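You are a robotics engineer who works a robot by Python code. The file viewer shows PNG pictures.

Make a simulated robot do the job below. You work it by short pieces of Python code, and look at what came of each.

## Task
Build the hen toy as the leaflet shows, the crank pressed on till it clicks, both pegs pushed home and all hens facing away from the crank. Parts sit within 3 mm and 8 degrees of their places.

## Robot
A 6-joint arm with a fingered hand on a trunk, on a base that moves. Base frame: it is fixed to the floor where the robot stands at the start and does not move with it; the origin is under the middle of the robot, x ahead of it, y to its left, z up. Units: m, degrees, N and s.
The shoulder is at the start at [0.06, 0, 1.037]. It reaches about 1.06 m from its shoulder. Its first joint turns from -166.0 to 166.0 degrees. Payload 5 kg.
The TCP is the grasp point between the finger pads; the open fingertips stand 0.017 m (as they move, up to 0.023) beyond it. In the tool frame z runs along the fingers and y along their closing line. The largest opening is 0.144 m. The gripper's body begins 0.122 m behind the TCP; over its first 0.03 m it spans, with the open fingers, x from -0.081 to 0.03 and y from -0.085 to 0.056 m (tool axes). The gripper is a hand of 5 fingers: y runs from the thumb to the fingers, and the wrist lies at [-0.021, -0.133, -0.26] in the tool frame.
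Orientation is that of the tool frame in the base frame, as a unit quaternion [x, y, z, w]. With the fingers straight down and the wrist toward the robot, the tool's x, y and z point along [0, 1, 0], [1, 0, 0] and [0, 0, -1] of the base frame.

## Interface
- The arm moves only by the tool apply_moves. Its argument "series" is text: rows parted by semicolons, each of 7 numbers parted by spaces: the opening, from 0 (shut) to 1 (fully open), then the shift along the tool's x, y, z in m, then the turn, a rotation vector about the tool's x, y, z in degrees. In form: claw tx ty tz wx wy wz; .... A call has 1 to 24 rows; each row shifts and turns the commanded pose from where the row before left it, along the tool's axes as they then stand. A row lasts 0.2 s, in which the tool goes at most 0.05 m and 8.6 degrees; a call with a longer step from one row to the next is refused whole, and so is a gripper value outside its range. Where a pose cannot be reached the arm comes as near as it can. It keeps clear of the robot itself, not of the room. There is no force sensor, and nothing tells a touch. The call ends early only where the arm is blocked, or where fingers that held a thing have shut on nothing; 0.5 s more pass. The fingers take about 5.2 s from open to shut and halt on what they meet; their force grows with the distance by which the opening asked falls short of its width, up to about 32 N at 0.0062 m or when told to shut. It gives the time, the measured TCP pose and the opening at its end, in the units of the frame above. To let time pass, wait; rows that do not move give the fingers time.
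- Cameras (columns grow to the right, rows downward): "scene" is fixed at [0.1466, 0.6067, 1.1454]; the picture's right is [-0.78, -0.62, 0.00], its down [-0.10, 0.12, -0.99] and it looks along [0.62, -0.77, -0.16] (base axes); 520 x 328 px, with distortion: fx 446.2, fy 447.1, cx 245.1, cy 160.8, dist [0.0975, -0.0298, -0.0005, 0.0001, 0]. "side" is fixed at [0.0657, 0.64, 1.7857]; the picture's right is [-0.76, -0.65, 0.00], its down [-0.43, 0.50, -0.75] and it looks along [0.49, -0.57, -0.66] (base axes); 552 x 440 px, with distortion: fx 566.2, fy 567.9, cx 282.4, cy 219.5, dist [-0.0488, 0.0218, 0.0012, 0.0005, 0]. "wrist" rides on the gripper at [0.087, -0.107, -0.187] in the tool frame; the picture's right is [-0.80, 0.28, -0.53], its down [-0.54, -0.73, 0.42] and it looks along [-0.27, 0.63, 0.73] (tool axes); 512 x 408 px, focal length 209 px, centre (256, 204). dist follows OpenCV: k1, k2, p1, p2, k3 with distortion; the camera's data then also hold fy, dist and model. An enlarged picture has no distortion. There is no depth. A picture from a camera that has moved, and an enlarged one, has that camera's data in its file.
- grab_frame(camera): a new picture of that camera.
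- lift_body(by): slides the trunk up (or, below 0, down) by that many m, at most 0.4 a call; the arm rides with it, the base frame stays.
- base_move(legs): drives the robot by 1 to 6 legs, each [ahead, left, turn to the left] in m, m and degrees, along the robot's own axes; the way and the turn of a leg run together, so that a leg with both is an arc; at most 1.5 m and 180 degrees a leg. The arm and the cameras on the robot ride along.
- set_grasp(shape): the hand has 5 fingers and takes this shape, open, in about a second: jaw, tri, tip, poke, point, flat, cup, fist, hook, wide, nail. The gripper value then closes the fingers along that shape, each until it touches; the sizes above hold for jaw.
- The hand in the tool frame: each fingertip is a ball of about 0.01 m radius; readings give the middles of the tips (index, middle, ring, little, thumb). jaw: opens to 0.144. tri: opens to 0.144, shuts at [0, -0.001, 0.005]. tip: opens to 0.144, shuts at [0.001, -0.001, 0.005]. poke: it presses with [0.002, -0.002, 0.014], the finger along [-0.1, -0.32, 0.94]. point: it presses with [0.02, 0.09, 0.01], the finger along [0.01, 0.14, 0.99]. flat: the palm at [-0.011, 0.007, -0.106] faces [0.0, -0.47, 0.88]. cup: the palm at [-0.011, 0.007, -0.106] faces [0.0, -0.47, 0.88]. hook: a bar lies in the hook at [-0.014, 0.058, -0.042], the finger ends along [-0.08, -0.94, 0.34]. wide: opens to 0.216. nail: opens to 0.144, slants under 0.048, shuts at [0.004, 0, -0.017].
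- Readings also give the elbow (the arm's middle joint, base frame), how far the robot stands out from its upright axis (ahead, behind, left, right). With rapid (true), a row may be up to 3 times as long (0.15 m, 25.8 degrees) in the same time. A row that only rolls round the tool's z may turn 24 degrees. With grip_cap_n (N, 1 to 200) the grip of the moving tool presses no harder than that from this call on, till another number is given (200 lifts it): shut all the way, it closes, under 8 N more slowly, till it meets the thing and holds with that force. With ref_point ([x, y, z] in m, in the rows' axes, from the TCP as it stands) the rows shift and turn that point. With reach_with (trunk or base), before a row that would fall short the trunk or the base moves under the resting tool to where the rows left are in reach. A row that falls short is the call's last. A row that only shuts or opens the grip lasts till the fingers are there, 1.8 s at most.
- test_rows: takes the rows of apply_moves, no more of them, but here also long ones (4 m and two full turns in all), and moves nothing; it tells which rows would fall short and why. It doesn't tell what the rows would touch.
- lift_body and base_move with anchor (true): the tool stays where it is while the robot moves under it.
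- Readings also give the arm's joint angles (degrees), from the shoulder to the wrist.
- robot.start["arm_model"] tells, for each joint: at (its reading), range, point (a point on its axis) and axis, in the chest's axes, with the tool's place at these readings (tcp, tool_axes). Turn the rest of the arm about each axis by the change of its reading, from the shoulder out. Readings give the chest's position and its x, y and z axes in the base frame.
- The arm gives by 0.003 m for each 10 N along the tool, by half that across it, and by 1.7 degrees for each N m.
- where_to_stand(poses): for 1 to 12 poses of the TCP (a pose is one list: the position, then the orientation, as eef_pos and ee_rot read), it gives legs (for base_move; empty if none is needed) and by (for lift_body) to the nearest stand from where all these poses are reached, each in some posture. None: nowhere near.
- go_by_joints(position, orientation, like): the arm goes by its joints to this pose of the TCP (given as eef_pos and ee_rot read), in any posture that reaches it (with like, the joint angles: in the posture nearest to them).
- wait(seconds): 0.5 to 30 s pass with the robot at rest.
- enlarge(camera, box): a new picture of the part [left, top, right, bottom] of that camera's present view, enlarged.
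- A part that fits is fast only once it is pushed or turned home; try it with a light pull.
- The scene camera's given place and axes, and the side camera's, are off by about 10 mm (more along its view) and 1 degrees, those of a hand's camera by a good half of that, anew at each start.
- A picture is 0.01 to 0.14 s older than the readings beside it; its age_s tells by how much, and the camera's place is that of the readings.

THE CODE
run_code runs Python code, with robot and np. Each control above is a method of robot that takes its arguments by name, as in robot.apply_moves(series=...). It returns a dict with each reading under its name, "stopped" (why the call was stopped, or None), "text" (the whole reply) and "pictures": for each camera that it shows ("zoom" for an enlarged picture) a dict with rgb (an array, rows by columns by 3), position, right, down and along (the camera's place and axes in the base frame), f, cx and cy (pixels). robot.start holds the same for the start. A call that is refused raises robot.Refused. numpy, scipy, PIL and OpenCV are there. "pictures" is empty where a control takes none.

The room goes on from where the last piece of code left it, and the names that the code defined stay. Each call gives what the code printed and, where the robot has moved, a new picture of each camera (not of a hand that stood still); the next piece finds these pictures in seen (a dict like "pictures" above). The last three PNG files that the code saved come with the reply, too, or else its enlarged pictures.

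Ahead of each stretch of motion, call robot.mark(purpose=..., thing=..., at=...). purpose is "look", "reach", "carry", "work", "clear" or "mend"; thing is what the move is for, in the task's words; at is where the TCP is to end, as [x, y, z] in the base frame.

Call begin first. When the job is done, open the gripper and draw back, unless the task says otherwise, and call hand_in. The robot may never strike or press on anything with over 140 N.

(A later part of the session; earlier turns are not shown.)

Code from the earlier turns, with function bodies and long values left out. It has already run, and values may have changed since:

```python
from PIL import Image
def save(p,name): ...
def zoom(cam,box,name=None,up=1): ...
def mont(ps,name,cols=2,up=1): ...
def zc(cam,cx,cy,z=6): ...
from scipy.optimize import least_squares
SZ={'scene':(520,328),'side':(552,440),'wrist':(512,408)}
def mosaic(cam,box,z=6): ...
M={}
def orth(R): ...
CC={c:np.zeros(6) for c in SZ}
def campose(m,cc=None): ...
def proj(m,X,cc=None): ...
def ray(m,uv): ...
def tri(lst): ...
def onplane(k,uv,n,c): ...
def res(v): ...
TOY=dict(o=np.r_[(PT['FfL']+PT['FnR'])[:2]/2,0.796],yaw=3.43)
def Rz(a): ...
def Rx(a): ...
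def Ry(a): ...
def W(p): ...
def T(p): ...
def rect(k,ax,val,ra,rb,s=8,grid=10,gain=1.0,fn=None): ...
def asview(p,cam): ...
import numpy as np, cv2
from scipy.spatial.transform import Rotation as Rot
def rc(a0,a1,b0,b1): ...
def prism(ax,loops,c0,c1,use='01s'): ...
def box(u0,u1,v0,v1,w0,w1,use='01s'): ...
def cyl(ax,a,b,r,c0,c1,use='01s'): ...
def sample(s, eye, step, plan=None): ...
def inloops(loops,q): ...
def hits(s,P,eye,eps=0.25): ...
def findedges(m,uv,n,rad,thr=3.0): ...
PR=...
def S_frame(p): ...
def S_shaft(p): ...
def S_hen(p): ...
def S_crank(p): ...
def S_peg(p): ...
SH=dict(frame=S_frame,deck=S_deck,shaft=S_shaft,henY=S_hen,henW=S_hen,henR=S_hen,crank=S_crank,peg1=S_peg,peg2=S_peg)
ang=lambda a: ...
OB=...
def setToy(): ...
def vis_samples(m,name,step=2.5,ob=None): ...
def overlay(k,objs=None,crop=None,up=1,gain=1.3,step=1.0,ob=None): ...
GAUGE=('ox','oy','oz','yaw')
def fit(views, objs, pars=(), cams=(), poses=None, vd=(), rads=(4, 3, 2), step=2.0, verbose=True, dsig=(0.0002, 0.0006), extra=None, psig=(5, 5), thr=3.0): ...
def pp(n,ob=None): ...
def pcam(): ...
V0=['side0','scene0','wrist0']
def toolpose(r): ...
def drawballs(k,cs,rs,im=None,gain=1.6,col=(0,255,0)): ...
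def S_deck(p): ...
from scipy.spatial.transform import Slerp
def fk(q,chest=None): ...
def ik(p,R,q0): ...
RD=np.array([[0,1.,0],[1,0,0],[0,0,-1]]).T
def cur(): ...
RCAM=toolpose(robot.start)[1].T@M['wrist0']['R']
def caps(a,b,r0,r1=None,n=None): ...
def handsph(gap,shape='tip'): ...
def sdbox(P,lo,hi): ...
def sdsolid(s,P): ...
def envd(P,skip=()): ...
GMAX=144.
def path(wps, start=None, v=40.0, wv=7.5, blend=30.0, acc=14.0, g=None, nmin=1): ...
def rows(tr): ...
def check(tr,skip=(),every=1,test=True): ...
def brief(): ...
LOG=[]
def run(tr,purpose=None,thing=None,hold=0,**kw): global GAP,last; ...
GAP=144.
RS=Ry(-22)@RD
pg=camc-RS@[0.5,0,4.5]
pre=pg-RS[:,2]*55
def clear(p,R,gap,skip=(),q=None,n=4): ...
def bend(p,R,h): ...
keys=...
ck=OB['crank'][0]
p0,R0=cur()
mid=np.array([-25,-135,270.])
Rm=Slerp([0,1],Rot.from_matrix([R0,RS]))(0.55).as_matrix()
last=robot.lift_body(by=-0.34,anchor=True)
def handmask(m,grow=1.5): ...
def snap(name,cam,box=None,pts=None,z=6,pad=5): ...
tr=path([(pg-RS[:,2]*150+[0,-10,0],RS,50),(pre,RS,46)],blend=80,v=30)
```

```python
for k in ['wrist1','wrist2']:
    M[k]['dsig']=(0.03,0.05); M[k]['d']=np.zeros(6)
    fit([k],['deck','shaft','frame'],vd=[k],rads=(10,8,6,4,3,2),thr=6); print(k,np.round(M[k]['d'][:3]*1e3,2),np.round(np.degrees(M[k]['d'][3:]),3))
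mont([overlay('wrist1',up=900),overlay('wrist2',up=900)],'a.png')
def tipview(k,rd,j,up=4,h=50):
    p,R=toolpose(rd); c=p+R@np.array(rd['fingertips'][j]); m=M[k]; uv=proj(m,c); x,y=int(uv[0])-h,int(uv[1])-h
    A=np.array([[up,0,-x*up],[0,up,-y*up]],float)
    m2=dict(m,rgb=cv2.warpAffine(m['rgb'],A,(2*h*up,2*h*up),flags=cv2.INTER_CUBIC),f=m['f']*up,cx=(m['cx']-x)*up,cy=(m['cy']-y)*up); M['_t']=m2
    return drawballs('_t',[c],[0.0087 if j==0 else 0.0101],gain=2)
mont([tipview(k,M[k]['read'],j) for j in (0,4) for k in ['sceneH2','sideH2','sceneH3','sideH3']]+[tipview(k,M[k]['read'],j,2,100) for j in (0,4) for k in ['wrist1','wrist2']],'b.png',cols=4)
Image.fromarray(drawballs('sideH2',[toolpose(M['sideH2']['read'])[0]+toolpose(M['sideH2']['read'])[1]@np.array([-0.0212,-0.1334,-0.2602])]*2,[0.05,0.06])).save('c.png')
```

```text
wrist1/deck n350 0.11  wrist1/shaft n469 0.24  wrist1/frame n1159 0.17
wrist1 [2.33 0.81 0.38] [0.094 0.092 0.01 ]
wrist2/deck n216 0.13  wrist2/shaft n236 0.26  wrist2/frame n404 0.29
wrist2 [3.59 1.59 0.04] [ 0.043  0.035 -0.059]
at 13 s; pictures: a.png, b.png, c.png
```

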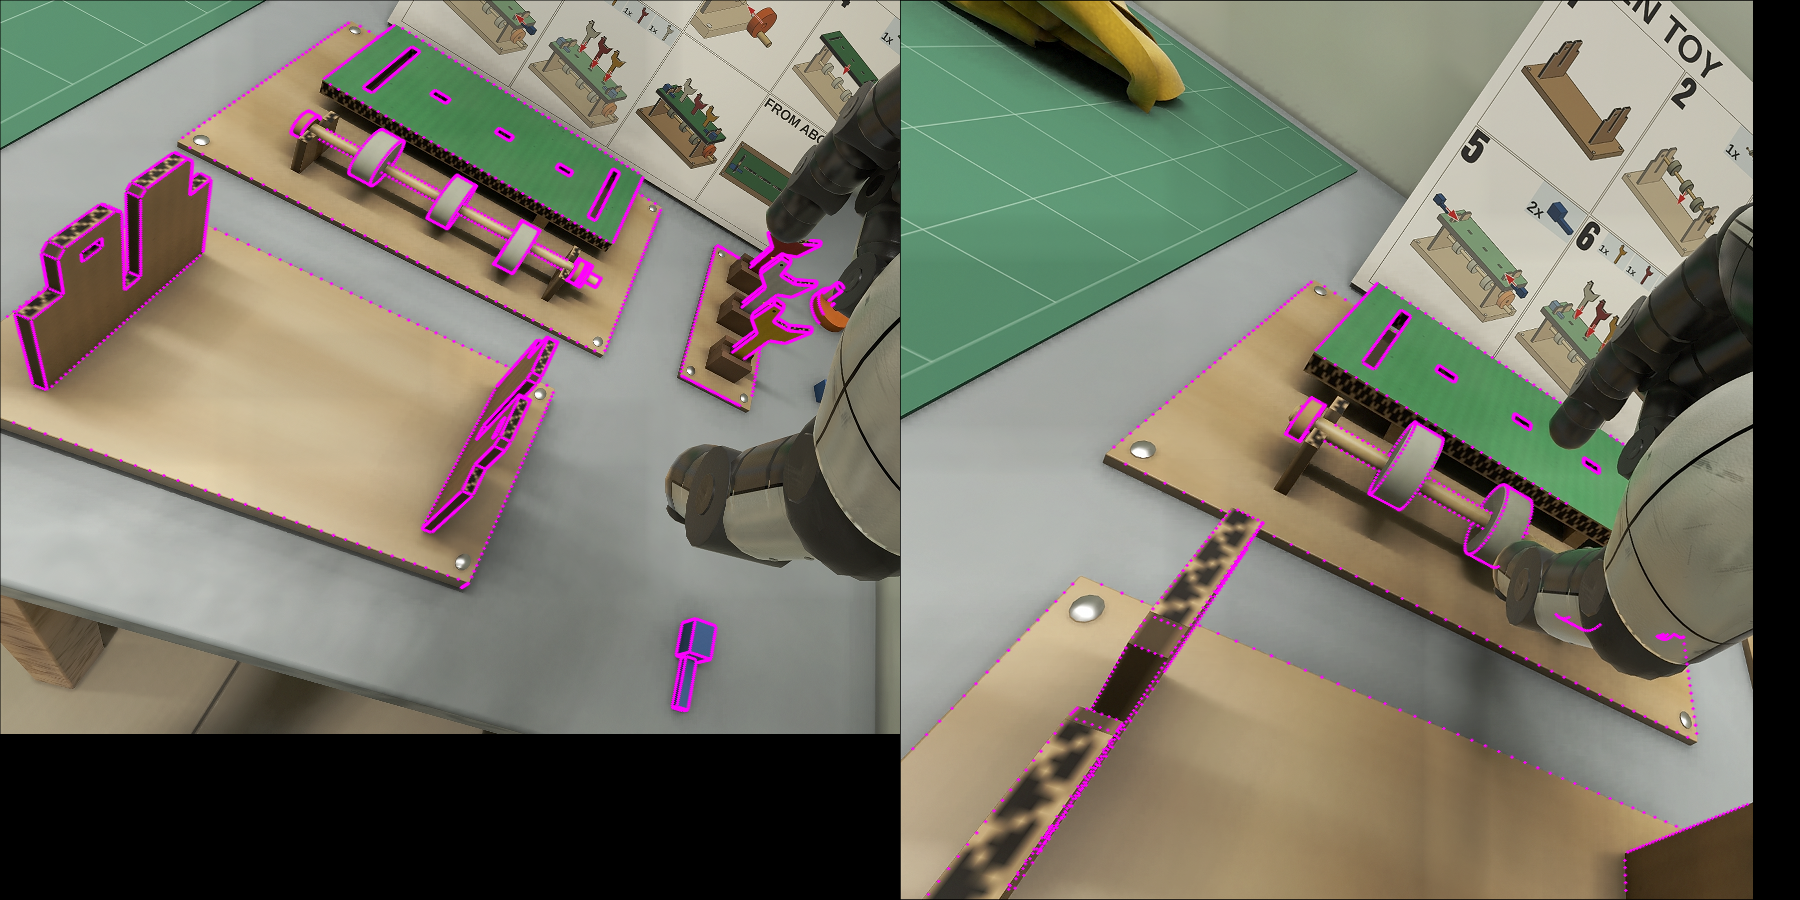

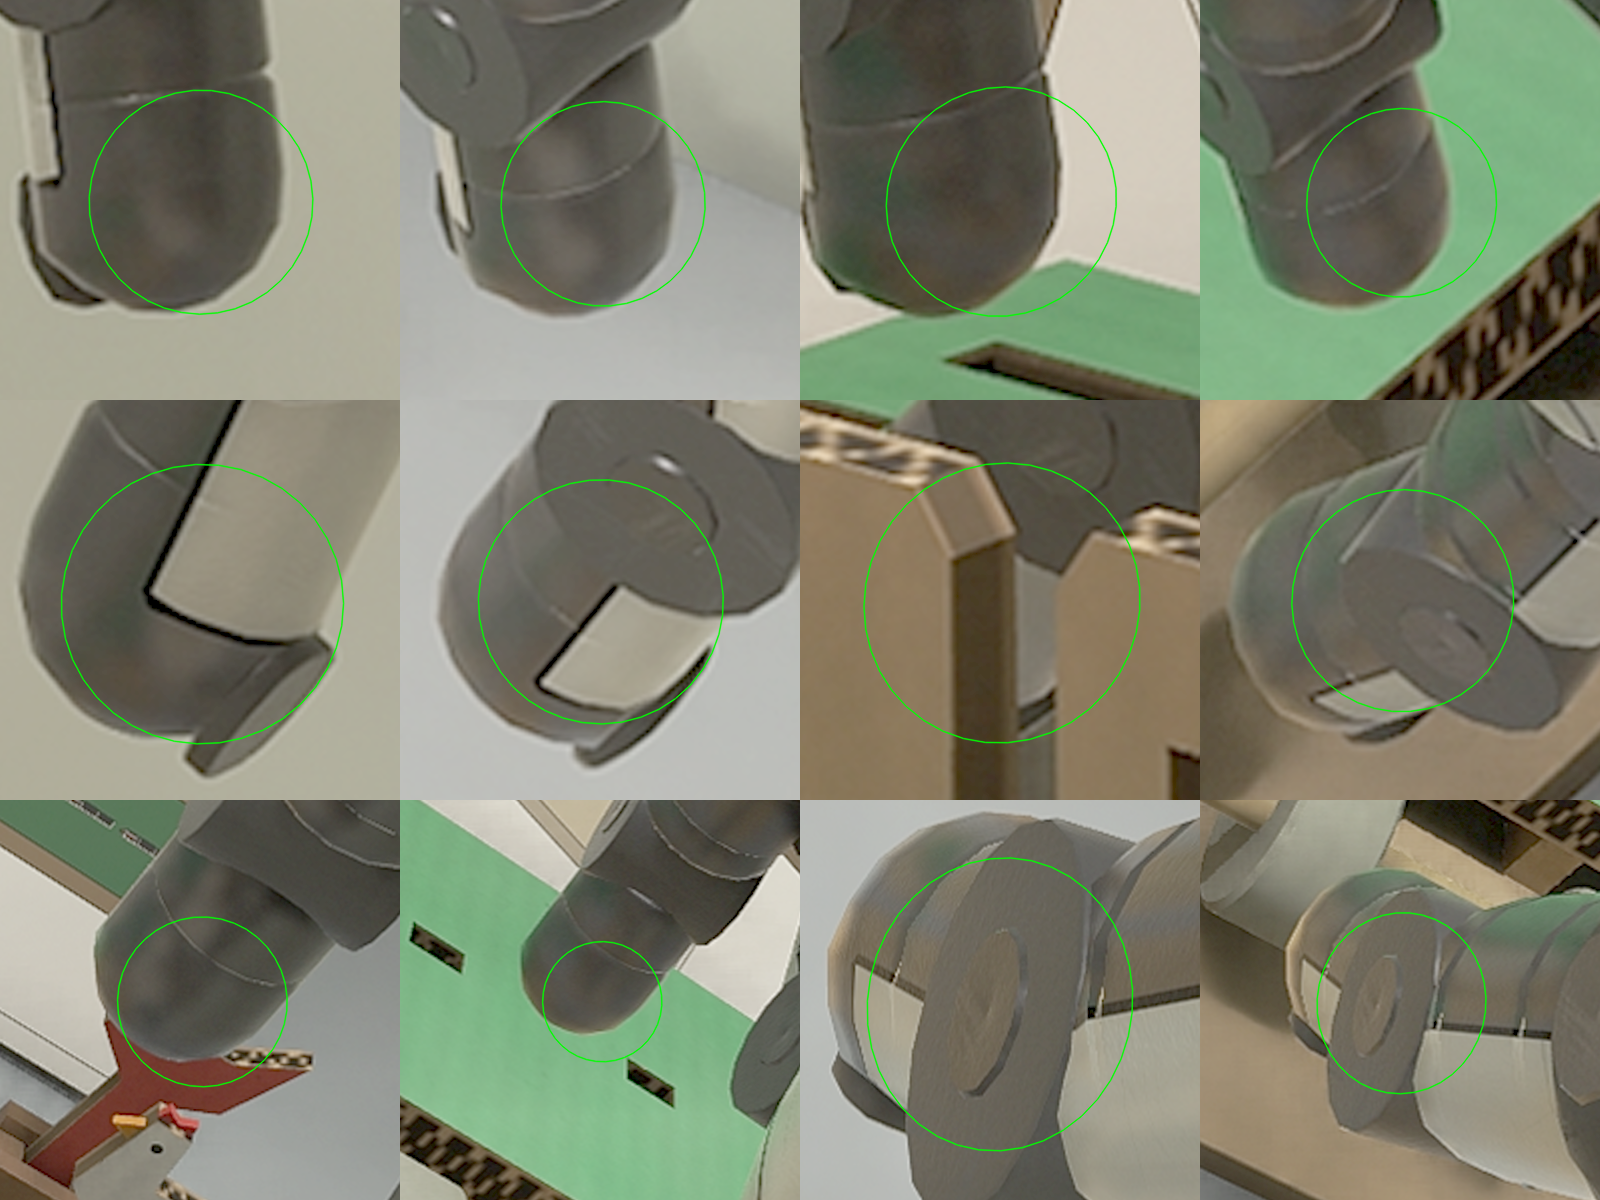

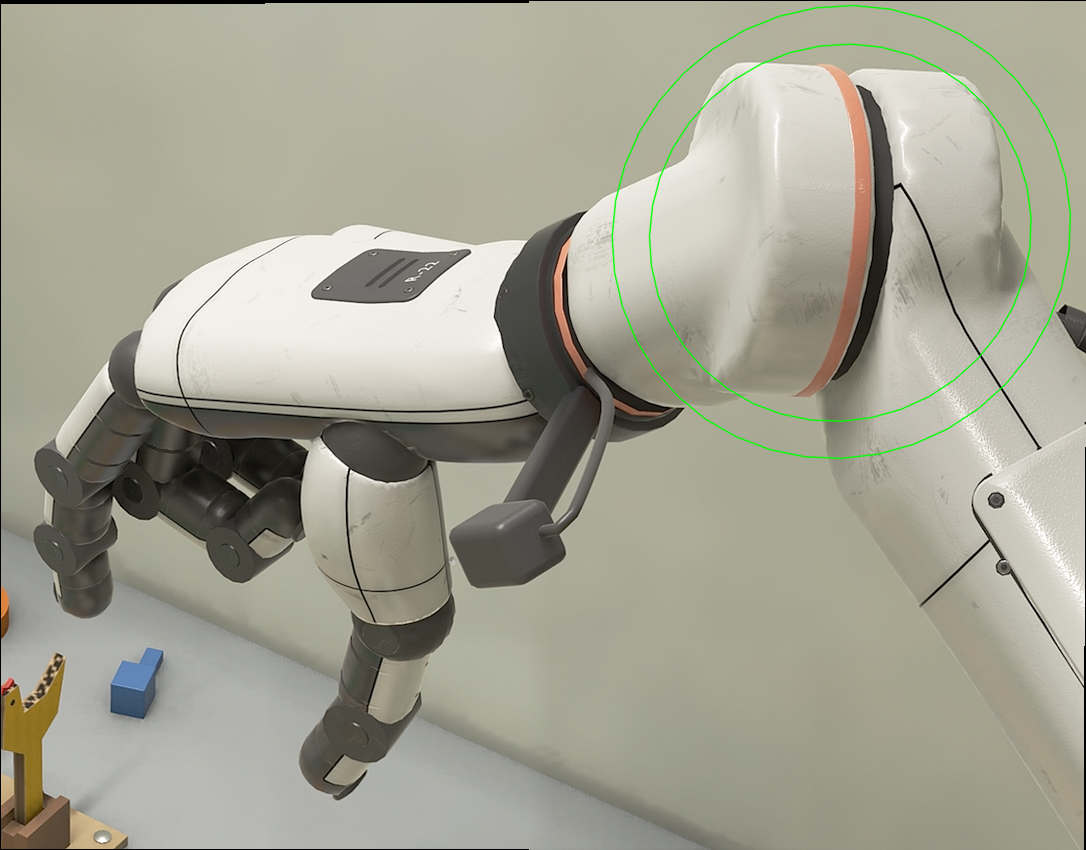

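```python
M['sideH0']['read']=M['sceneH0']['read']=M['wristH0']['read']=M['wrist0']['read']=robot.start
RT={0:0.0092,4:0.0107,1:0.0096,2:0.0092}
def sil(m,c,r,ang,pose=None):
    p,R=pose or campose(m); d=c-p; L=np.linalg.norm(d); d=d/L
    a=R[:,0]-d*(d@R[:,0]); a/=np.linalg.norm(a); b=np.cross(d,a); th=np.radians(ang)[:,None]
    Y=(c-d*r*r/L+r*np.sqrt(1-r*r/L/L)*(np.cos(th)*a+np.sin(th)*b)-p)@R
    return np.c_[m['f']*Y[:,0]/Y[:,2]+m['cx'],m['f']*Y[:,1]/Y[:,2]+m['cy']]
def tipc(k,j): rd=M[k]['read']; p,R=toolpose(rd); return p+R@np.array(rd['fingertips'][j])
TD=[]
def addtip(k,j,off,a0,a1):
    m=M[k]; ang=np.linspace(a0,a1,30); uv=sil(m,tipc(k,j),RT[j],ang)+off; n=np.c_[np.cos(np.radians(ang)),np.sin(np.radians(ang))]
    o,ok,g=findedges(m,uv,n,4); TD.append((k,j,ang[ok],n[ok],(uv+n*o[:,None])[ok])); print(k,j,ok.sum(),np.round(np.percentile(o[ok],[10,50,90]),1))
for a in [('sceneH2',0,(-10,-2.5),0,110),('sideH2',0,(-9,1.5),0,170),('sceneH3',0,(-16,-2),0,110),('sideH3',0,(-13,2),-10,160),('sceneH2',4,(-8,-4),100,200),('sideH2',4,(-8,2.5),100,200),('sideH3',4,(-13,3),110,220),
  ('wrist1',0,(-9,-16),50,200),('wrist2',0,(-8,-16),50,200),('wrist1',4,(-14,-20),165,260),('sideH0',0,(-7,-6),30,170),('sideH0',4,(-4,-4),80,170),('sceneH0',4,(-3,-8),60,160),('wristH0',1,(-2,-9),60,220),('wristH0',2,(-2,-9),60,220)]: addtip(*a)
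WV=['wrist0','wrist1','wrist2']
def gauge_solve():
    vp={k:campose(M[k]) for k in WV+[t[0] for t in TD]}; o=TOY['o'].copy()
    def tf(x,p,R): Q=Rot.from_rotvec(x[3:6]).as_matrix(); return o+x[:3]+(1+x[6])*Q@(p-o),Q@R
    def wp(x,m): return m['position']+m['R']@x[7:10],m['R']@Rot.from_rotvec(x[10:13]).as_matrix()
    def f(x,v=False):
        r=[]
        for k in WV:
            a,A=tf(x,*vp[k]); b,B=wp(x,M[k]); e=Rot.from_matrix(A@B.T).as_rotvec(); r+=[(a-b)/0.0003,e/0.001]
            if v: print(k,np.round((a-b)*1e3,2),np.round(np.degrees(e),3))
        for k,j,ang,n,uv in TD:
            m=M[k]; ps=wp(x,m) if m['cam']=='wrist' else tf(x,*vp[k]); c=tipc(k,j); rr=RT[j]+x[13+[0,1,2,0,3][j]]
            e=((sil(m,c,rr,ang,ps)-uv)*n).sum(1)*np.linalg.norm(c-ps[0])/m['f']; r.append(e/(0.0005 if m['cam']=='wrist' else 0.001))
            if v: print(k,j,np.round(np.linalg.lstsq(n,e,rcond=None)[0]*1e3,2),round(np.sqrt((e**2).mean())*1e3,2))
        r+=[x[7:10]/0.005,x[3:5]/0.0002]
        return np.concatenate(r)
    s=least_squares(f,np.r_[np.zeros(7),CC['wrist'],np.zeros(4)],x_scale=1e-3,loss='soft_l1'); f(s.x,True)
    print('shift',s.x[:3]*1e3,'rot',np.degrees(s.x[3:6]),'scale',s.x[6],'mount',s.x[7:10]*1e3,np.degrees(s.x[10:13]),'dr',s.x[13:]*1e3)
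    print('sd',np.sqrt(np.diag(np.linalg.inv(s.jac.T@s.jac)))*1e3)
    return s.x,tf
gx,gtf=gauge_solve()
```

```text
sceneH2 0 30 [0.1 0.3 0.6]
sideH2 0 30 [-1.  -0.5  1.3]
sceneH3 0 30 [-0.4  0.1  0.5]
sideH3 0 30 [-1.  -0.7  1.2]
sceneH2 4 30 [-0.2  0.1  0.9]
sideH2 4 30 [-1.1 -0.5  0.2]
sideH3 4 30 [-1.2  0.1  0.9]
wrist1 0 30 [-0.3  0.4  2. ]
wrist2 0 30 [-0.   0.3  1.1]
wrist1 4 30 [-3.8 -2.8  2.1]
sideH0 0 30 [1.7 2.7 3. ]
sideH0 4 30 [-1.7 -1.1 -0.1]
sceneH0 4 30 [-2.2 -1.8 -0.5]
wristH0 1 30 [-0.8  0.2  1. ]
wristH0 2 30 [-1.2  0.6  2.7]
wrist0 [-1.1   0.26 -0.43] [-0.051 -0.034  0.019]
wrist1 [-0.22 -0.05  0.19] [0.043 0.056 0.019]
wrist2 [-0.19 -0.13  0.61] [-0.006 -0.003 -0.058]
sceneH2 0 [-0.28 -0.89] 0.77
sideH2 0 [-0.27 -0.36] 0.42
sceneH3 0 [0.09 0.5 ] 0.42
sideH3 0 [0.27 0.63] 0.5
sceneH2 4 [-0.35 -0.79] 0.43
sideH2 4 [-0.26 -0.56] 0.33
sideH3 4 [ 0.28 -0.1 ] 0.37
wrist1 0 [-0.15 -0.5 ] 0.4
wrist2 0 [0.2  0.45] 0.34
wrist1 4 [ 0.3 -0.5] 0.3
sideH0 0 [0.47 0.25] 0.39
sideH0 4 [0.3 0.5] 0.33
sceneH0 4 [0.19 0.09] 0.14
wristH0 1 [0.01 0.15] 0.28
wristH0 2 [-0.04  0.06] 0.19
shift [-1.3619 -4.6232 -0.5359] rot [-0.0041  0.011   0.0084] scale -0.005546409557741178 mount [0.1652 0.149  9.2649] [-0.5794  0.4956  0.0959] dr [ 0.2749 -0.5279 -0.1981 -0.2344]
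sd [0.2721 0.173  0.2825 0.2107 0.2933 0.8474 0.4975 0.2067 0.2273 0.343  0.8273 0.7462 0.7917 0.1025 0.1474 0.1434 0.1243]
at 13 s; pictures: none, as the robot has not moved
```

```python
PR['hk']=100.
def S_hen(p):
    s=p['hs'];k=p['hk']/100
    return [prism('u',[[(s,p['hb']),(s,0)]+[(a*k,b*k) for a,b in [(20.0,12.0),(18.3,39.3),(9.3,39.0),(6.0,21.8),(-9,21.8),(-23.1,33),(-17.1,6.7)]]+[(-s,0),(-s,p['hb'])]],-p['ht'],p['ht'])]
for n in ('henY','henW','henR'): SH[n]=S_hen
def gauge_apply(x,tf):
    vp={k:tf(x,*campose(m)) for k,m in M.items()}
    for c,k in (('side','side0'),('scene','scene0')):
        m=M[k]; CC[c]=np.r_[(vp[k][0]-m['position'])@m['R'],Rot.from_matrix(m['R'].T@vp[k][1]).as_rotvec()]
    CC['wrist']=x[7:13].copy()
    for k,m in M.items():
        if m['cam']=='wrist' and ('d' in m or k=='wrist0'):
            m.pop('d',None); p,R=campose(m); m['d']=np.r_[vp[k][0]-p,Rot.from_matrix(vp[k][1]@R.T).as_rotvec()]; m['dsig']=(0.002,0.005)
    for a in PR:
        if a not in GAUGE: PR[a]*=1+x[6]
    for ob in {id(o):o for o in [OB]+[m['OB'] for m in M.values() if 'OB' in m]}.values():
        for n in ob: ob[n]=(ob[n][0]*(1+x[6]),ob[n][1])
    PR['ox']+=x[0]*1e3;PR['oy']+=x[1]*1e3;PR['oz']+=x[2]*1e3;PR['yaw']+=np.degrees(x[5]); setToy()
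gauge_apply(gx,gtf)
fit(V0+['wrist1','wrist2'],list(OB),pars=[a for a in PR if a not in('hb','dt','sL','g0')+GAUGE],vd=WV,poses=dict(deck='uvwc',shaft='uvwc',henY='uvwabc',henW='uvwabc',henR='uvwabc',crank='uvc',peg1='uvc',peg2='uvc'),rads=(2,2),verbose=False)
print({a:round(float(v),2) for a,v in PR.items()}); pcam()
for n in OB: pp(n)
brief()
camc=OB['shaft'][0]+[PR['c1u'],-0.5,PR['c1w']]
RS=Ry(-23)@RD
pg=camc-RS@[0.3,0.8,5.0]
tr=path([(pg,RS,46)],v=14,acc=6); check(tr)
```

```text
{'ox': 613.58, 'oy': 68.56, 'oz': 800.61, 'yaw': 3.46, 'bu': 59.74, 'bv': 124.49, 'bw': 14.52, 'wv': 91.79, 'wt': 2.88, 'wu': 43.92, 'tu': 30.96, 'su': 4.36, 'sb': 47.66, 'sh': 87.5, 'top': 120.35, 'hu0': -22.38, 'hu1': -13.49, 'hw0': 101.14, 'hw1': 108.54, 'pu0': 104.92, 'pu1': 274.4, 'pv': 149.47, 'pw': 5.5, 'Hu0': 119.83, 'Hu1': 269.33, 'Hv0': -284.15, 'Hv1': -214.69, 'Hw': 5.54, 'du': 43.99, 'dv': 115.77, 'dt': 13.62, 'dsu': 31.53, 'dsv': 3.51, 'dhu': 3.26, 'dhv': 6.29, 'dp': 53.88, 'sr': 3.93, 'sL': 106.61, 'sR': -117.79, 'cr': 18.0, 'ct': 7.03, 'c0u': 0.67, 'c0w': 4.92, 'c1u': 4.05, 'c1w': -3.05, 'c2u': -4.57, 'c2w': -1.94, 'kr': 8.94, 'k0': 96.73, 'k1': 102.81, 'k2': -104.72, 'k3': -107.4, 'ht': 2.76, 'hs': 6.07, 'hb': -63.15, 'kR': 22.85, 'kT': 11.96, 'kh': 4.33, 'ke': 14.95, 'kp': 4.91, 'kl': 23.32, 'gx': 8.85, 'gy': 7.9, 'gz': 16.52, 'gl': 24.94, 'gw': 3.88, 'g0': 0.0, 'g1': 5.91, 'hk': 99.5}
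scene [ 9.69  0.77 10.53] [ 1.22  -0.706 -0.517]
side [ 5.12 -1.56  3.55] [0.047 0.012 0.211]
wrist [0.17 0.15 9.26] [-0.579  0.496  0.096]
frame [0. 0. 0.] [0. 0. 0.]
deck [224.49  -0.01  33.49] [ 0.    0.   -0.01]
shaft [140.09   0.01  33.7 ] [ 0.    0.   -0.01]
henY [ 146.66 -249.41   67.7 ] [-0.02 -0.09 -0.38]
henW [ 194.46 -249.35   67.75] [ 0.15  0.11 -0.05]
henR [ 242.38 -249.54   67.68] [-0.19 -0.33  0.28]
crank [ 273.57 -362.17    0.  ] [ 0.    0.   67.52]
peg1 [ -47.37 -273.05    0.  ] [   0.      0.   -179.12]
peg2 [ 174.24 -362.52    0.  ] [  0.     0.   -71.43]
t 12.7 stopped None toy p [122.8    4.13  84.59] rot [  0.13 -21.87   0.34] gap 0.0449 tips [0.0, 0.0332, 0.0061] [0.0005, -0.0342, 0.0038] q [-5.5, 1.5, 0.0, 90.3, -11.8, 34.0, -5.1] chest [0.0013, -0.0001, 0.7]
0 [123.   4.  85.] 46 [ -5.   1.  91. -11.  34.  -5.]  [(34.7, 'shaft', 'itip'), (53.8, 'frame', 'ttip'), (54.7, 'deck', 'itip')]
1 [124.   4.  82.] 46 [ -5.   1.  91. -11.  33.  -5.]  [(32.6, 'shaft', 'itip'), (51.9, 'frame', 'ttip'), (52.3, 'deck', 'itip')]
2 [126.   3.  76.] 46 [ -5.   2.  92. -11.  32.  -5.]  [(26.9, 'shaft', 'itip'), (45.0, 'frame', 'ttip'), (45.4, 'deck', 'itip')]
3 [130.   2.  65.] 46 [ -5.   2.  93. -11.  30.  -4.]  [(18.3, 'shaft', 'itip'), (34.1, 'frame', 'ttip'), (34.5, 'deck', 'itip')]
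4 [134.   1.  54.] 46 [ -5.   3.  94. -10.  28.  -3.]  [(10.6, 'shaft', 'itip'), (22.5, 'frame', 'ttip'), (22.7, 'deck', 'itip')]
5 [138.   0.  44.] 46 [ -5.   3.  95. -10.  26.  -2.]  [(5.7, 'shaft', 'itip'), (11.8, 'deck', 'itip'), (12.0, 'frame', 'ttip')]
6 [141.  -1.  37.] 46 [ -5.   4.  95. -10.  24.  -2.]  [(4.3, 'shaft', 'itip'), (5.2, 'deck', 'itip'), (5.4, 'frame', 'ttip')]
7 [141.  -1.  35.] 46 [ -5.   4.  96. -10.  24.  -2.]  [(2.9, 'deck', 'itip'), (3.1, 'frame', 'ttip'), (4.1, 'shaft', 'itip')]
every row is in reach
fingertips at the last pose, as now bent (base frame): [[0.788, 0.077, 0.844], [0.725, 0.061, 0.896], [0.718, 0.038, 0.905], [0.713, 0.021, 0.913], [0.726, 0.074, 0.82]]
at 13 s; pictures: scene, wrist, side
```

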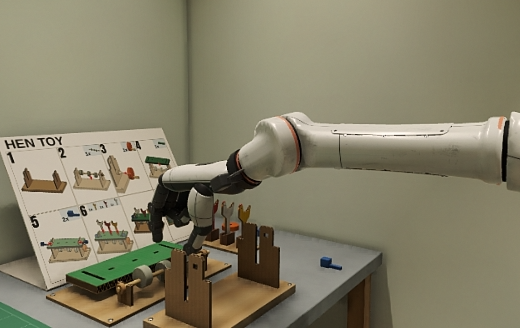

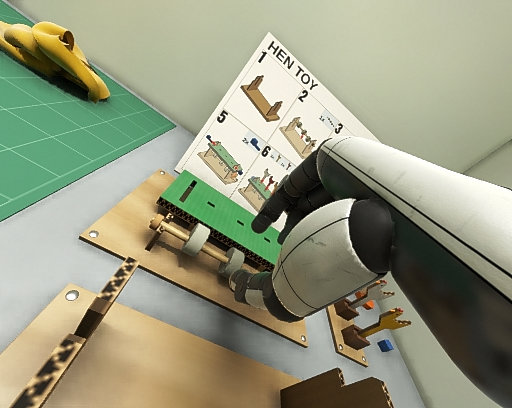

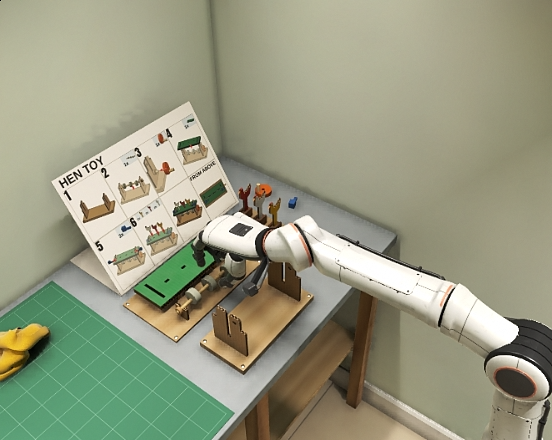

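```python
tr=path([(pg+[0,0,0.5],RS,46)],v=14,acc=6)
run(tr,'reach','camshaft')
def cube(c,h): return np.array(c)+np.array([[a,b,d] for a in(-1,1) for b in(-1,1) for d in(-1,1)])*np.array(h)
def look(tag,c,h,cams=('wrist','side','scene'),wbox=None,wz=6):
    return [snap(cam+tag,cam,box=wbox if cam=='wrist' else None,pts=cube(c,h),z=wz if cam=='wrist' else 6) for cam in cams]
def show(ks,objs=None,name='a.png',up=640,cols=3,gain=1.5,step=1.5):
    mont([overlay(k,objs,up=up,gain=gain,step=step) for k in ks],name,cols=cols)
ks=look('3',camc,[35,20,20]); show(ks)
```

```text
t 14.3 stopped None toy p [143.45  -2.32  36.29] rot [  0.13 -22.78  -0.18] gap 0.0454 tips [0.0, 0.0332, 0.0061] [0.0005, -0.0342, 0.0038] q [-4.9, 3.9, 0.0, 94.8, -10.1, 25.0, -1.9] chest [0.0013, -0.0001, 0.7]
  miss [ 2.   -1.53  0.86] [ 0.16  0.22 -0.15]
at 14 s; pictures: scene, wrist, side, a.png
```

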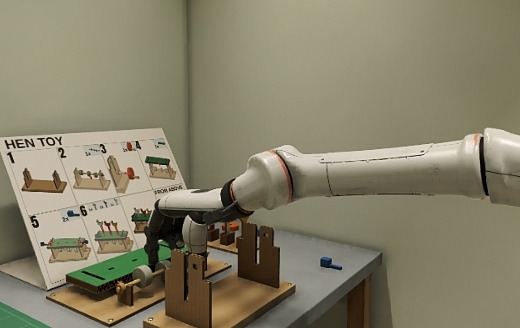

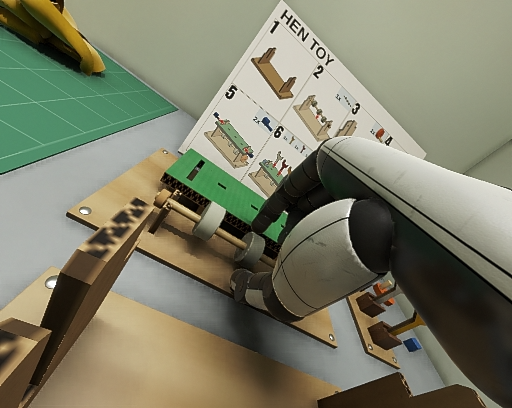

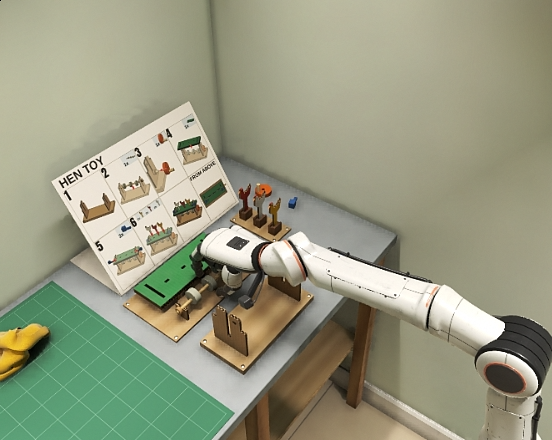

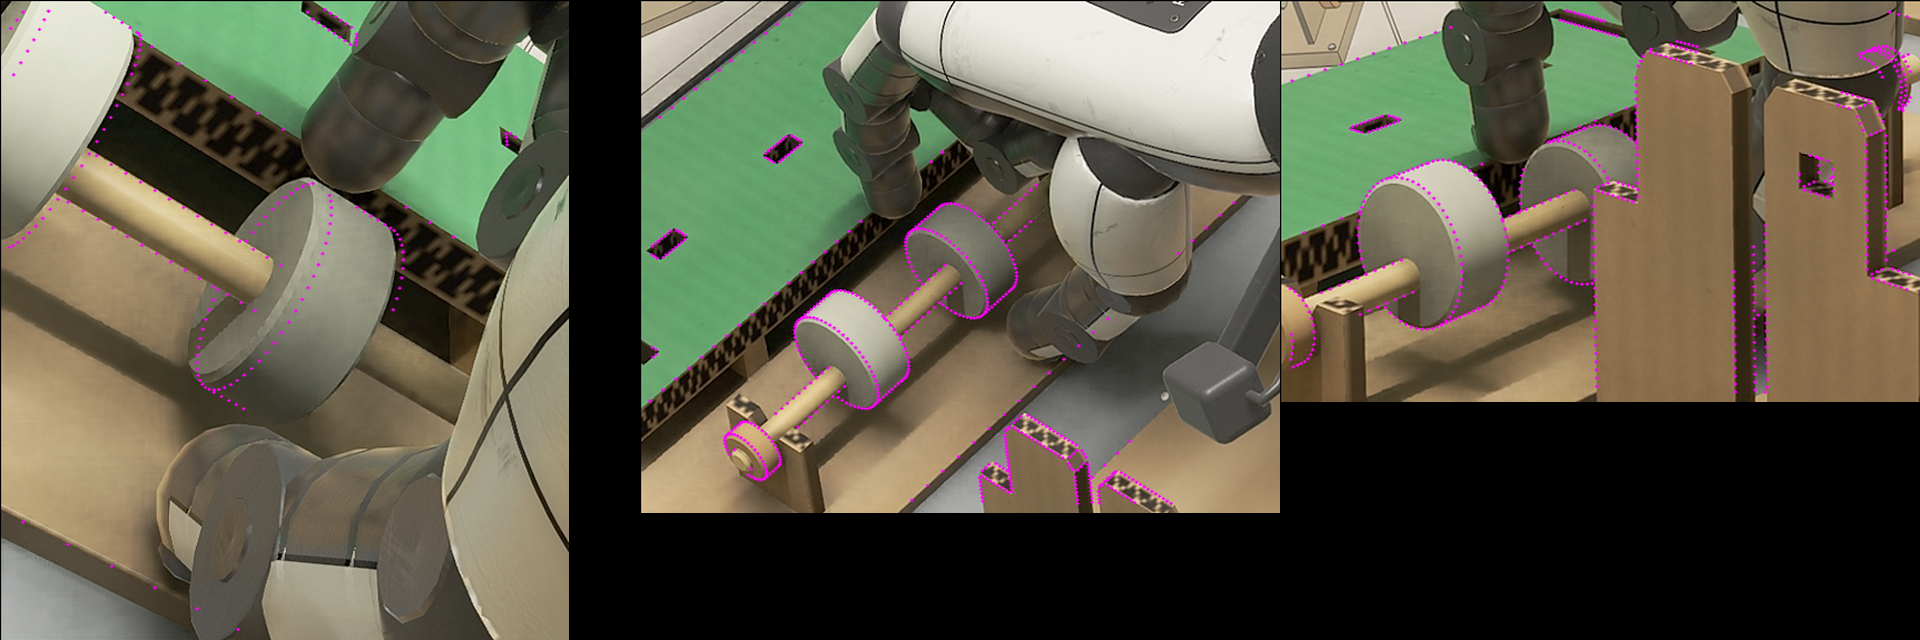

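```python
snap('wrist3w','wrist',[0,140,330,408],z=4)
k='wrist3w'; M[k]['dsig']=(0.01,0.02); M[k]['d']=np.zeros(6)
fit([k],['deck','shaft','frame'],vd=[k],rads=(8,6,4,3,2),thr=6)
for k in ['wrist0','wrist1','wrist2','wrist3w']:
    m=M[k]; p,R=toolpose(m['read']); a,B,_,_=fk(m['read']['joint angles'],np.array(m['read']['chest position']))
    print(k,'cam in tool',np.round((m['position']-p)@R*1e3,2),np.round(Rot.from_matrix(R.T@m['R']@RCAM.T).as_rotvec(degrees=True),2),'d',np.round(m['d'][:3]*1e3,2),np.round(np.degrees(m['d'][3:]),3),'fk-read',np.round((a-p)*1e3,2))
M['wrist3']['d']=M['wrist3w']['d']
mont([tipview(k,M[k]['read'],j) for j in (0,4) for k in ['scene3','side3']],'b.png',cols=4)
```

```text
wrist3w/deck n193 0.08  wrist3w/shaft n221 0.21  wrist3w/frame n294 0.20
wrist0 cam in tool [  87.53 -105.6  -188.05] [0. 0. 0.] d [-1.12  0.25 -0.51] [-0.051 -0.041  0.021] fk-read [-0.69 -0.22  1.7 ]
wrist1 cam in tool [  86.85 -106.95 -186.6 ] [-0.18  0.17  0.01] d [-0.37 -0.08 -0.06] [0.054 0.025 0.017] fk-read [ 0.29 -1.11  0.67]
wrist2 cam in tool [  86.24 -106.07 -187.12] [-0.02  0.33 -0.11] d [-0.22 -0.23  0.59] [ 0.012 -0.013 -0.05 ] fk-read [ 1.61 -0.38  2.5 ]
wrist3w cam in tool [  89.35 -107.71 -187.87] [-0.09  0.15  0.06] d [-0.72 -1.5   0.37] [-0.023  0.008  0.02 ] fk-read [-1.06 -0.07  2.14]
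at 14 s; pictures: b.png
```

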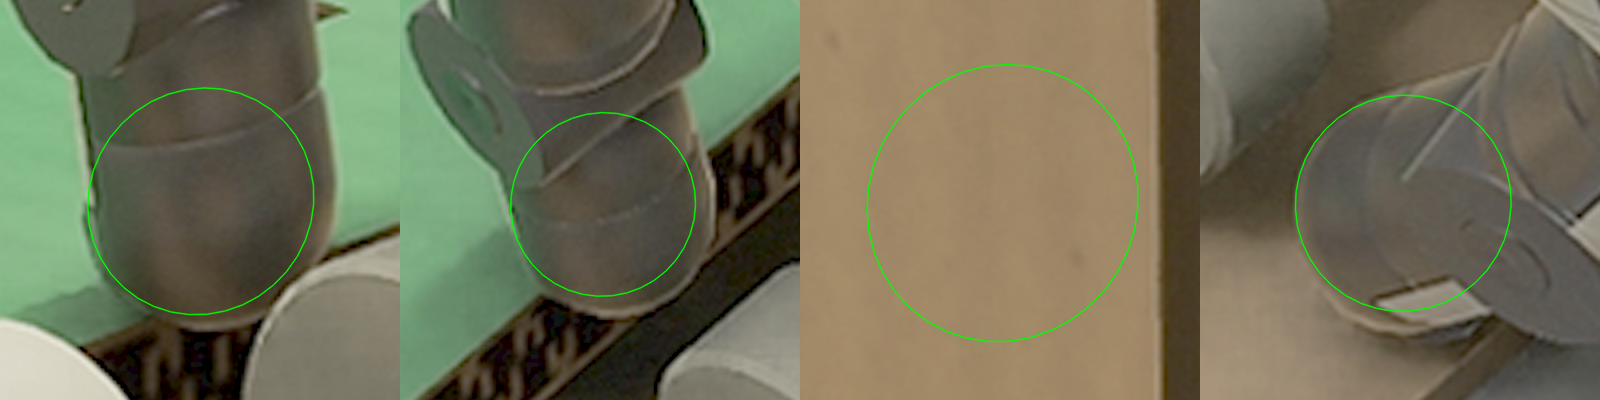

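```python
for a in [('scene3',0,(4,2),100,170),('side3',0,(3,3),-10,160),('side3',4,(3,4),110,200)]: addtip(*a)
WV=['wrist0','wrist1','wrist2','wrist3w']
PAIR={'sideH0':'wrist0','sceneH0':'wrist0','wristH0':'wrist0','sceneH2':'wrist1','sideH2':'wrist1','wrist1':'wrist1','sceneH3':'wrist2','sideH3':'wrist2','wrist2':'wrist2','scene3':'wrist3w','side3':'wrist3w'}
RM0=RCAM@Rot.from_rotvec(CC['wrist'][3:]).as_matrix(); TM0=np.array([0.087,-0.107,-0.187])+RCAM@CC['wrist'][:3]
def vtool(k,x):
    p,R=campose(M[k]); Rt=R@(Rot.from_rotvec(x[3:6]).as_matrix()@RM0).T; return p-Rt@(TM0+x[:3]),Rt
def fm(x,v=False):
    r=[]
    for k in WV:
        a,A=vtool(k,x); b,B=toolpose(M[k]['read']); c,C,_,_=fk(M[k]['read']['joint angles'],np.array(M[k]['read']['chest position']))
        r+=[(a-b-x[6:9])/0.0009,Rot.from_matrix(A@B.T).as_rotvec()/0.0025,Rot.from_matrix(A@C.T).as_rotvec()/0.0015]
        if v: print(k,np.round((a-b)*1e3,2),np.round((a-c)*1e3,2),np.round(Rot.from_matrix(A@B.T).as_rotvec(degrees=True),2),np.round(Rot.from_matrix(A@C.T).as_rotvec(degrees=True),2))
    for k,j,ang,n,uv in TD:
        m=M[k]; a,A=vtool(PAIR[k],x); c=a+A@np.array(m['read']['fingertips'][j]); ps=campose(M[PAIR[k]] if m['cam']=='wrist' else m)
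        e=((sil(m,c,RT[j]+x[9+[0,1,2,0,3][j]],ang,ps)-uv)*n).sum(1)*np.linalg.norm(c-ps[0])/m['f']; r.append(e/0.0006)
        if v: print(k,j,np.round(np.linalg.lstsq(n,e,rcond=None)[0]*1e3,2),round(np.sqrt((e**2).mean())*1e3,2))
    return np.concatenate(r)
s=least_squares(fm,np.zeros(13),x_scale=1e-3,loss='soft_l1'); fm(s.x,True); MX=s.x.copy()
print(MX*1e3,np.sqrt(np.diag(np.linalg.inv(s.jac.T@s.jac)))*1e3)
def vpose(k): a,A=vtool(k,MX); return T(a),Rz(-TOY['yaw'])@A
for k in WV: p,R=vpose(k); print(k,p,Rot.from_matrix(R@RD.T).as_rotvec(degrees=True))
print('target',pg,'cam in tool',(OB['shaft'][0]+[PR['c1u'],0,PR['c1w']]-p)@R)
```

```text
scene3 0 28 [-0.6  0.4  3.3]
side3 0 30 [0.2 0.7 1.1]
side3 4 30 [-1.5 -0.3  2. ]
wrist0 [-0.   -0.05  0.25] [ 0.69  0.17 -1.45] [-0.18 -0.03 -0.02] [0.05 0.06 0.03]
wrist1 [-0.08 -0.2  -0.92] [-0.36  0.91 -1.59] [ 0.11 -0.14 -0.02] [-0.03 -0.04  0.04]
wrist2 [ 0.73 -0.46  0.17] [-0.89 -0.08 -2.34] [ 0.17 -0.01  0.09] [-0.    0.06 -0.06]
wrist3w [-1.83  0.47  0.37] [-0.76  0.54 -1.77] [ 0.04 -0.07 -0.06] [-0.05  0.01 -0.  ]
sceneH2 0 [-0.04 -0.06] 0.08
sideH2 0 [-0.05  0.25] 0.34
sceneH3 0 [-0.02  0.12] 0.12
sideH3 0 [ 0.07 -0.01] 0.13
sceneH2 4 [-0.26  0.24] 0.33
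sideH2 4 [-0.18  0.16] 0.26
sideH3 4 [ 0.09 -0.83] 0.55
wrist1 0 [-0.2  -0.19] 0.24
wrist2 0 [0.05 0.19] 0.15
wrist1 4 [ 0.19 -0.47] 0.29
sideH0 0 [0.53 0.04] 0.38
sideH0 4 [0.37 0.3 ] 0.22
sceneH0 4 [ 0.22 -0.15] 0.23
wristH0 1 [ 0.01 -0.03] 0.12
wristH0 2 [-0.04 -0.15] 0.2
scene3 0 [0.45 0.31] 0.37
side3 0 [-0.25 -0.26] 0.31
side3 4 [0.33 0.11] 0.47
[ 0.241   0.3485 -0.6112 -0.2168  2.2186 -0.6664 -0.1271 -0.0699  0.0335  0.3274  0.2659  0.5962 -0.2416] [0.1817 0.1596 0.1377 0.6798 0.7688 0.6492 0.5815 0.4962 0.5255 0.0698 0.1292 0.1324 0.0865]
wrist0 [-194.4123 -314.5552  362.2425] [-0.017  -0.0279 -3.4766]
wrist1 [ -23.5431 -130.0745  271.9722] [ -0.0952 -12.1602  -1.6884]
wrist2 [123.4937   3.6291  84.7579] [  0.0149 -21.873    0.2311]
wrist3w [141.649   -1.7401  36.6603] [ -0.0062 -22.7559  -0.2212]
target [141.4473  -0.7894  34.9335] cam in tool [ 1.7563 -0.0389  6.5092]
at 14 s; pictures: none, as the robot has not moved
```

```python
EST=vpose('wrist3w')
def rcur(): p,R=toolpose(last); return T(p),Rz(-TOY['yaw'])@R
def cur(): return EST[0].copy(),EST[1].copy()
def rv(R): return np.round(Rot.from_matrix(R).as_rotvec(degrees=True),2)
def brief():
    p,R=rcur(); print('t',last['time'],'stopped',last['stopped'],'read p',np.round(p,1),'gap',last['finger_gap'],'tips',last['fingertips'][0],last['fingertips'][4],'q',last['joint angles'],'chest z',last['chest position'][2])
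def run(tr,purpose=None,thing=None,hold=0,**kw):
    global last,GAP,EST
    if purpose: robot.mark(purpose=purpose,thing=thing,at=[round(float(x),4) for x in W(tr[-1][0])])
    rs=rows(tr)+['%.4f 0 0 0 0 0 0'%np.clip(tr[-1][2]/GMAX,0,1)]*hold; ok=True
    for i in range(0,len(rs),24):
        last=robot.apply_moves(series='; '.join(rs[i:i+24]),**kw); LOG.append(last['text'])
        if last['stopped']: print(last['text']); ok=False; break
    ex=[l for l in last['text'].split('\n') if l.split(':')[0] not in robot.start]
    if ex and ok: print(ex)
    GAP=tr[-1][2]; brief(); p,R=rcur(); print('  read miss',np.round(p-tr[-1][0],1),rv(R@tr[-1][1].T))
    EST=(tr[-1][0].copy(),tr[-1][1].copy()) if ok else (p,R)
    return ok
def locate(name,box=(0,100,340,408),objs=None,z=4,rads=(8,6,4,3,2)):
    global EST
    snap(name,'wrist',list(box),z=z); m=M[name]; m['dsig']=(0.004,0.004); m['d']=np.zeros(6)
    fit([name],objs or STATIC,vd=[name],rads=rads,thr=6); p,R=vpose(name)
    print('  seen p',np.round(p,2),'rot',rv(R@RD.T),'vs expected',np.round(p-EST[0],2),rv(R@EST[1].T),'sd',np.round(fit.sd,2)); EST=(p,R); handmask(m); return name
STATIC=['frame','deck']
p,R=cur(); p2=p+R@[1.0,0,1.4]
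tr=[(p,R,46),(p2,R,40),(p2,R,0)]
run(tr,'reach','camshaft',grip_cap_n=15)
OB=dict(OB); locate('wrist4'); ks=['wrist4']+look('4',OB['shaft'][0],[22,120,22],('side','scene'))
fit(ks,['shaft'],poses=dict(shaft='uvwabc')); pp('shaft'); show(ks,['shaft'])
```

```text
["joints allow a turn about the tool's z of: [0.0, 0.0]"]
t 15.6 stopped None read p [143.9   0.4  33.4] gap 0.0347 tips [0.0016, 0.0244, 0.0048] [-0.0001, -0.0254, 0.003] q [-5.1, 4.0, 0.0, 95.0, -10.8, 24.5, -1.0] chest z 0.6999
  read miss [ 1.7  1.1 -2. ] [-0.09 -0.01 -0.11]
wrist4/frame n331 0.24  wrist4/deck n125 0.12
  seen p [142.12  -0.47  34.84] rot [ -0.07 -22.88  -0.25] vs expected [-0.08  0.27 -0.53] [-0.06 -0.12 -0.05] sd [0.04 0.02 0.08 0.27 0.39 0.22]
wrist4/shaft n215 0.28  side4/shaft n255 0.18  scene4/shaft n246 0.21
shaft [139.93   0.89  33.75] [-0.01 -3.8   0.12]
at 16 s; pictures: scene, wrist, side, a.png
```

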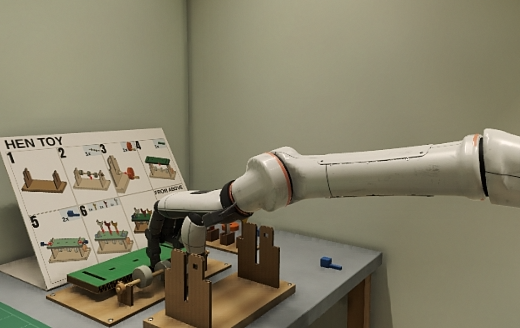

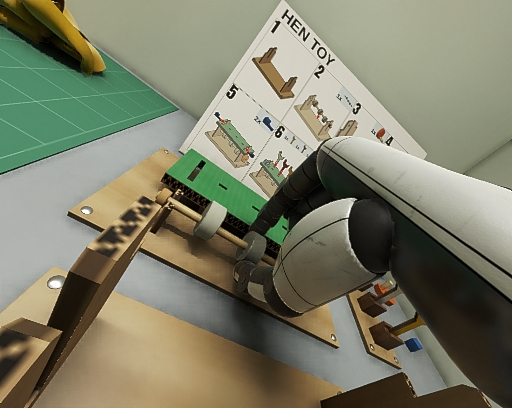

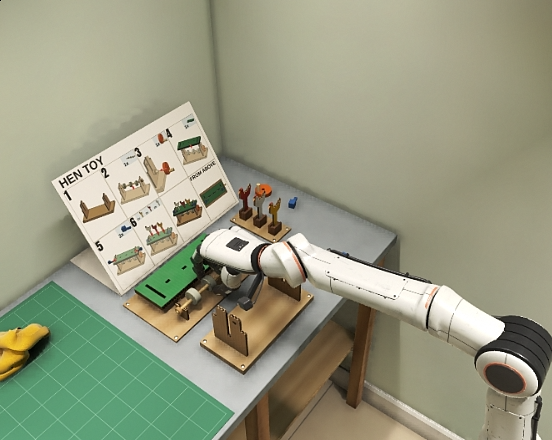

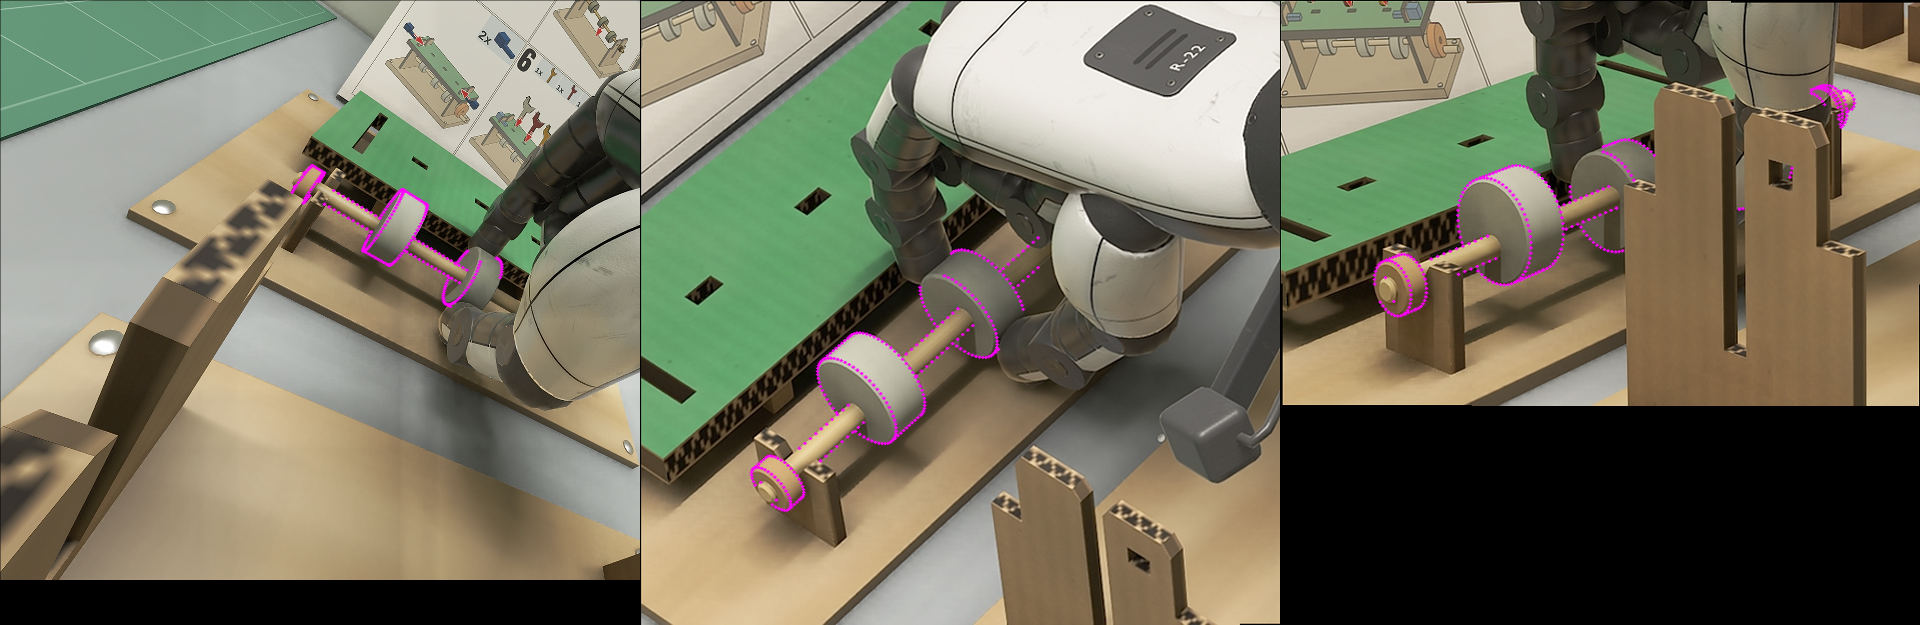

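```python
def tipview2(k,j,up=4,h=50):
    p,R=cur(); c=W(p+R@np.array(last['fingertips'][j])*1e3); m=M[k]; uv=proj(m,c); x,y=int(uv[0])-h,int(uv[1])-h
    A=np.array([[up,0,-x*up],[0,up,-y*up]],float)
    M['_t']=dict(m,rgb=cv2.warpAffine(m['rgb'],A,(2*h*up,2*h*up),flags=cv2.INTER_CUBIC),f=m['f']*up,cx=(m['cx']-x)*up,cy=(m['cy']-y)*up)
    return drawballs('_t',[c],[0.0095 if j==0 else 0.0105],gain=2)
mont([tipview2(k,j) for j in (0,4) for k in ks],'b.png',cols=3)
def inhand(n): p,R=cur(); t,Q=OB[n]; return (t-p)@R,R.T@Q
def toolfor(G,t,Q): R=Q@G[1].T; return np.array(t,float)-R@G[0],R
def carryto(n,G):
    global OB
    OB=dict(OB); p,R=cur(); OB[n]=(p+R@G[0],R@G[1])
G=inhand('shaft'); Qs=Ry(-3.8); p,R=cur()
pa,Ra=toolfor(G,[0,0,132],Qs)
tr=path([(p+[0,0,75],R),(pa+[75,0,28],None),(pa+[0,0,24],Ra),(pa,Ra)],blend=[45,35,20],v=22,acc=6); check(tr,skip=('shaft',),every=1)
print([np.round(p+R@G[0]) for p,R,g in tr])
```

```text
0 [142.  -0.  35.] 0 [ -5.   4.  95. -11.  24.  -1.]  [(12.0, 'frame', 'ttip'), (17.5, 'table', 'ttip'), (19.4, 'deck', 'itip')]
1 [142.  -0.  38.] 0 [ -5.   4.  95. -11.  25.  -1.]  [(15.4, 'frame', 'ttip'), (19.6, 'deck', 'itip'), (20.9, 'table', 'ttip')]
2 [142.  -0.  47.] 0 [ -5.   4.  94. -11.  26.  -1.]  [(21.8, 'deck', 'itip'), (24.3, 'frame', 'ttip'), (29.8, 'table', 'ttip')]
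3 [142.  -0.  62.] 0 [ -5.   4.  92. -11.  29.  -2.]  [(29.9, 'deck', 'itip'), (38.7, 'frame', 'ttip'), (44.2, 'table', 'ttip')]
4 [141.  -0.  81.] 0 [ -5.   4.  89. -12.  32.  -4.]  [(45.7, 'deck', 'itip'), (58.5, 'frame', 'ttip'), (64.0, 'table', 'ttip')]
5 [136.  -1. 102.] 0 [ -5.   3.  87. -12.  35.  -5.]  [(66.2, 'deck', 'itip'), (78.9, 'frame', 'ttip'), (84.4, 'table', 'ttip')]
6 [125.  -1. 120.] 0 [ -5.   2.  86. -13.  38.  -6.]  [(85.1, 'frame', 'thumb'), (87.3, 'deck', 'itip'), (102.6, 'table', 'ttip')]
7 [110.  -1. 135.] 0 [ -5.  -1.  86. -14.  40.  -7.]  [(87.7, 'frame', 'thumb'), (107.6, 'deck', 'itip'), (117.6, 'table', 'ttip')]
8 [ 93.  -1. 147.] 0 [ -5.  -3.  87. -14.  42.  -7.]  [(88.4, 'frame', 'thumb'), (127.3, 'deck', 'itip'), (129.9, 'table', 'ttip')]
9 [ 74.  -1. 156.] 0 [ -5.  -6.  89. -14.  43.  -7.]  [(88.0, 'frame', 'thumb'), (138.3, 'table', 'ttip'), (145.6, 'deck', 'itip')]
10 [ 53.  -1. 159.] 0 [ -6.  -9.  92. -15.  44.  -7.]  [(84.5, 'frame', 'ttip'), (141.9, 'table', 'ttip'), (162.0, 'deck', 'itip')]
11 [ 32.  -1. 159.] 0 [ -6. -12.  95. -15.  44.  -7.]  [(82.8, 'frame', 'ttip'), (141.3, 'table', 'ttip'), (176.8, 'deck', 'itip')]
12 [ 12.  -1. 156.] 0 [ -6. -16.  98. -15.  44.  -7.]  [(81.9, 'frame', 'ttip'), (138.6, 'table', 'ttip'), (190.1, 'deck', 'itip')]
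13 [  3.  -1. 145.] 0 [ -6. -17. 101. -15.  42.  -6.]  [(79.2, 'frame', 'ttip'), (127.9, 'table', 'ttip'), (191.3, 'deck', 'itip')]
14 [  2.  -1. 136.] 0 [ -6. -18. 103. -15.  41.  -6.]  [(72.4, 'frame', 'curl'), (119.1, 'table', 'ttip'), (187.5, 'deck', 'itip')]
15 [  2.  -1. 133.] 0 [ -6. -18. 103. -15.  41.  -6.]  [(69.2, 'frame', 'curl'), (115.7, 'table', 'ttip'), (185.8, 'deck', 'itip')]
every row is in reach
fingertips at the last pose, as now bent (base frame): [[0.642, 0.07, 0.939], [0.581, 0.053, 1.005], [0.575, 0.03, 1.013], [0.573, 0.013, 1.02], [0.595, 0.066, 0.921]]
[array([140.,   1.,  34.]), array([140.,   1.,  37.]), array([140.,   1.,  46.]), array([140.,   1.,  61.]), array([139.,   1.,  80.]), array([134.,   1., 101.]), array([123.,   1., 119.]), array([108.,   0., 134.]), array([ 91.,   0., 146.]), array([ 72.,   0., 155.]), array([ 51.,   0., 158.]), array([ 30.,  -0., 158.]), array([ 10.,  -0., 155.]), array([  1.,  -0., 144.]), array([ -0.,  -0., 135.]), array([ -0.,  -0., 132.])]
at 16 s; pictures: scene, wrist, side, b.png
```

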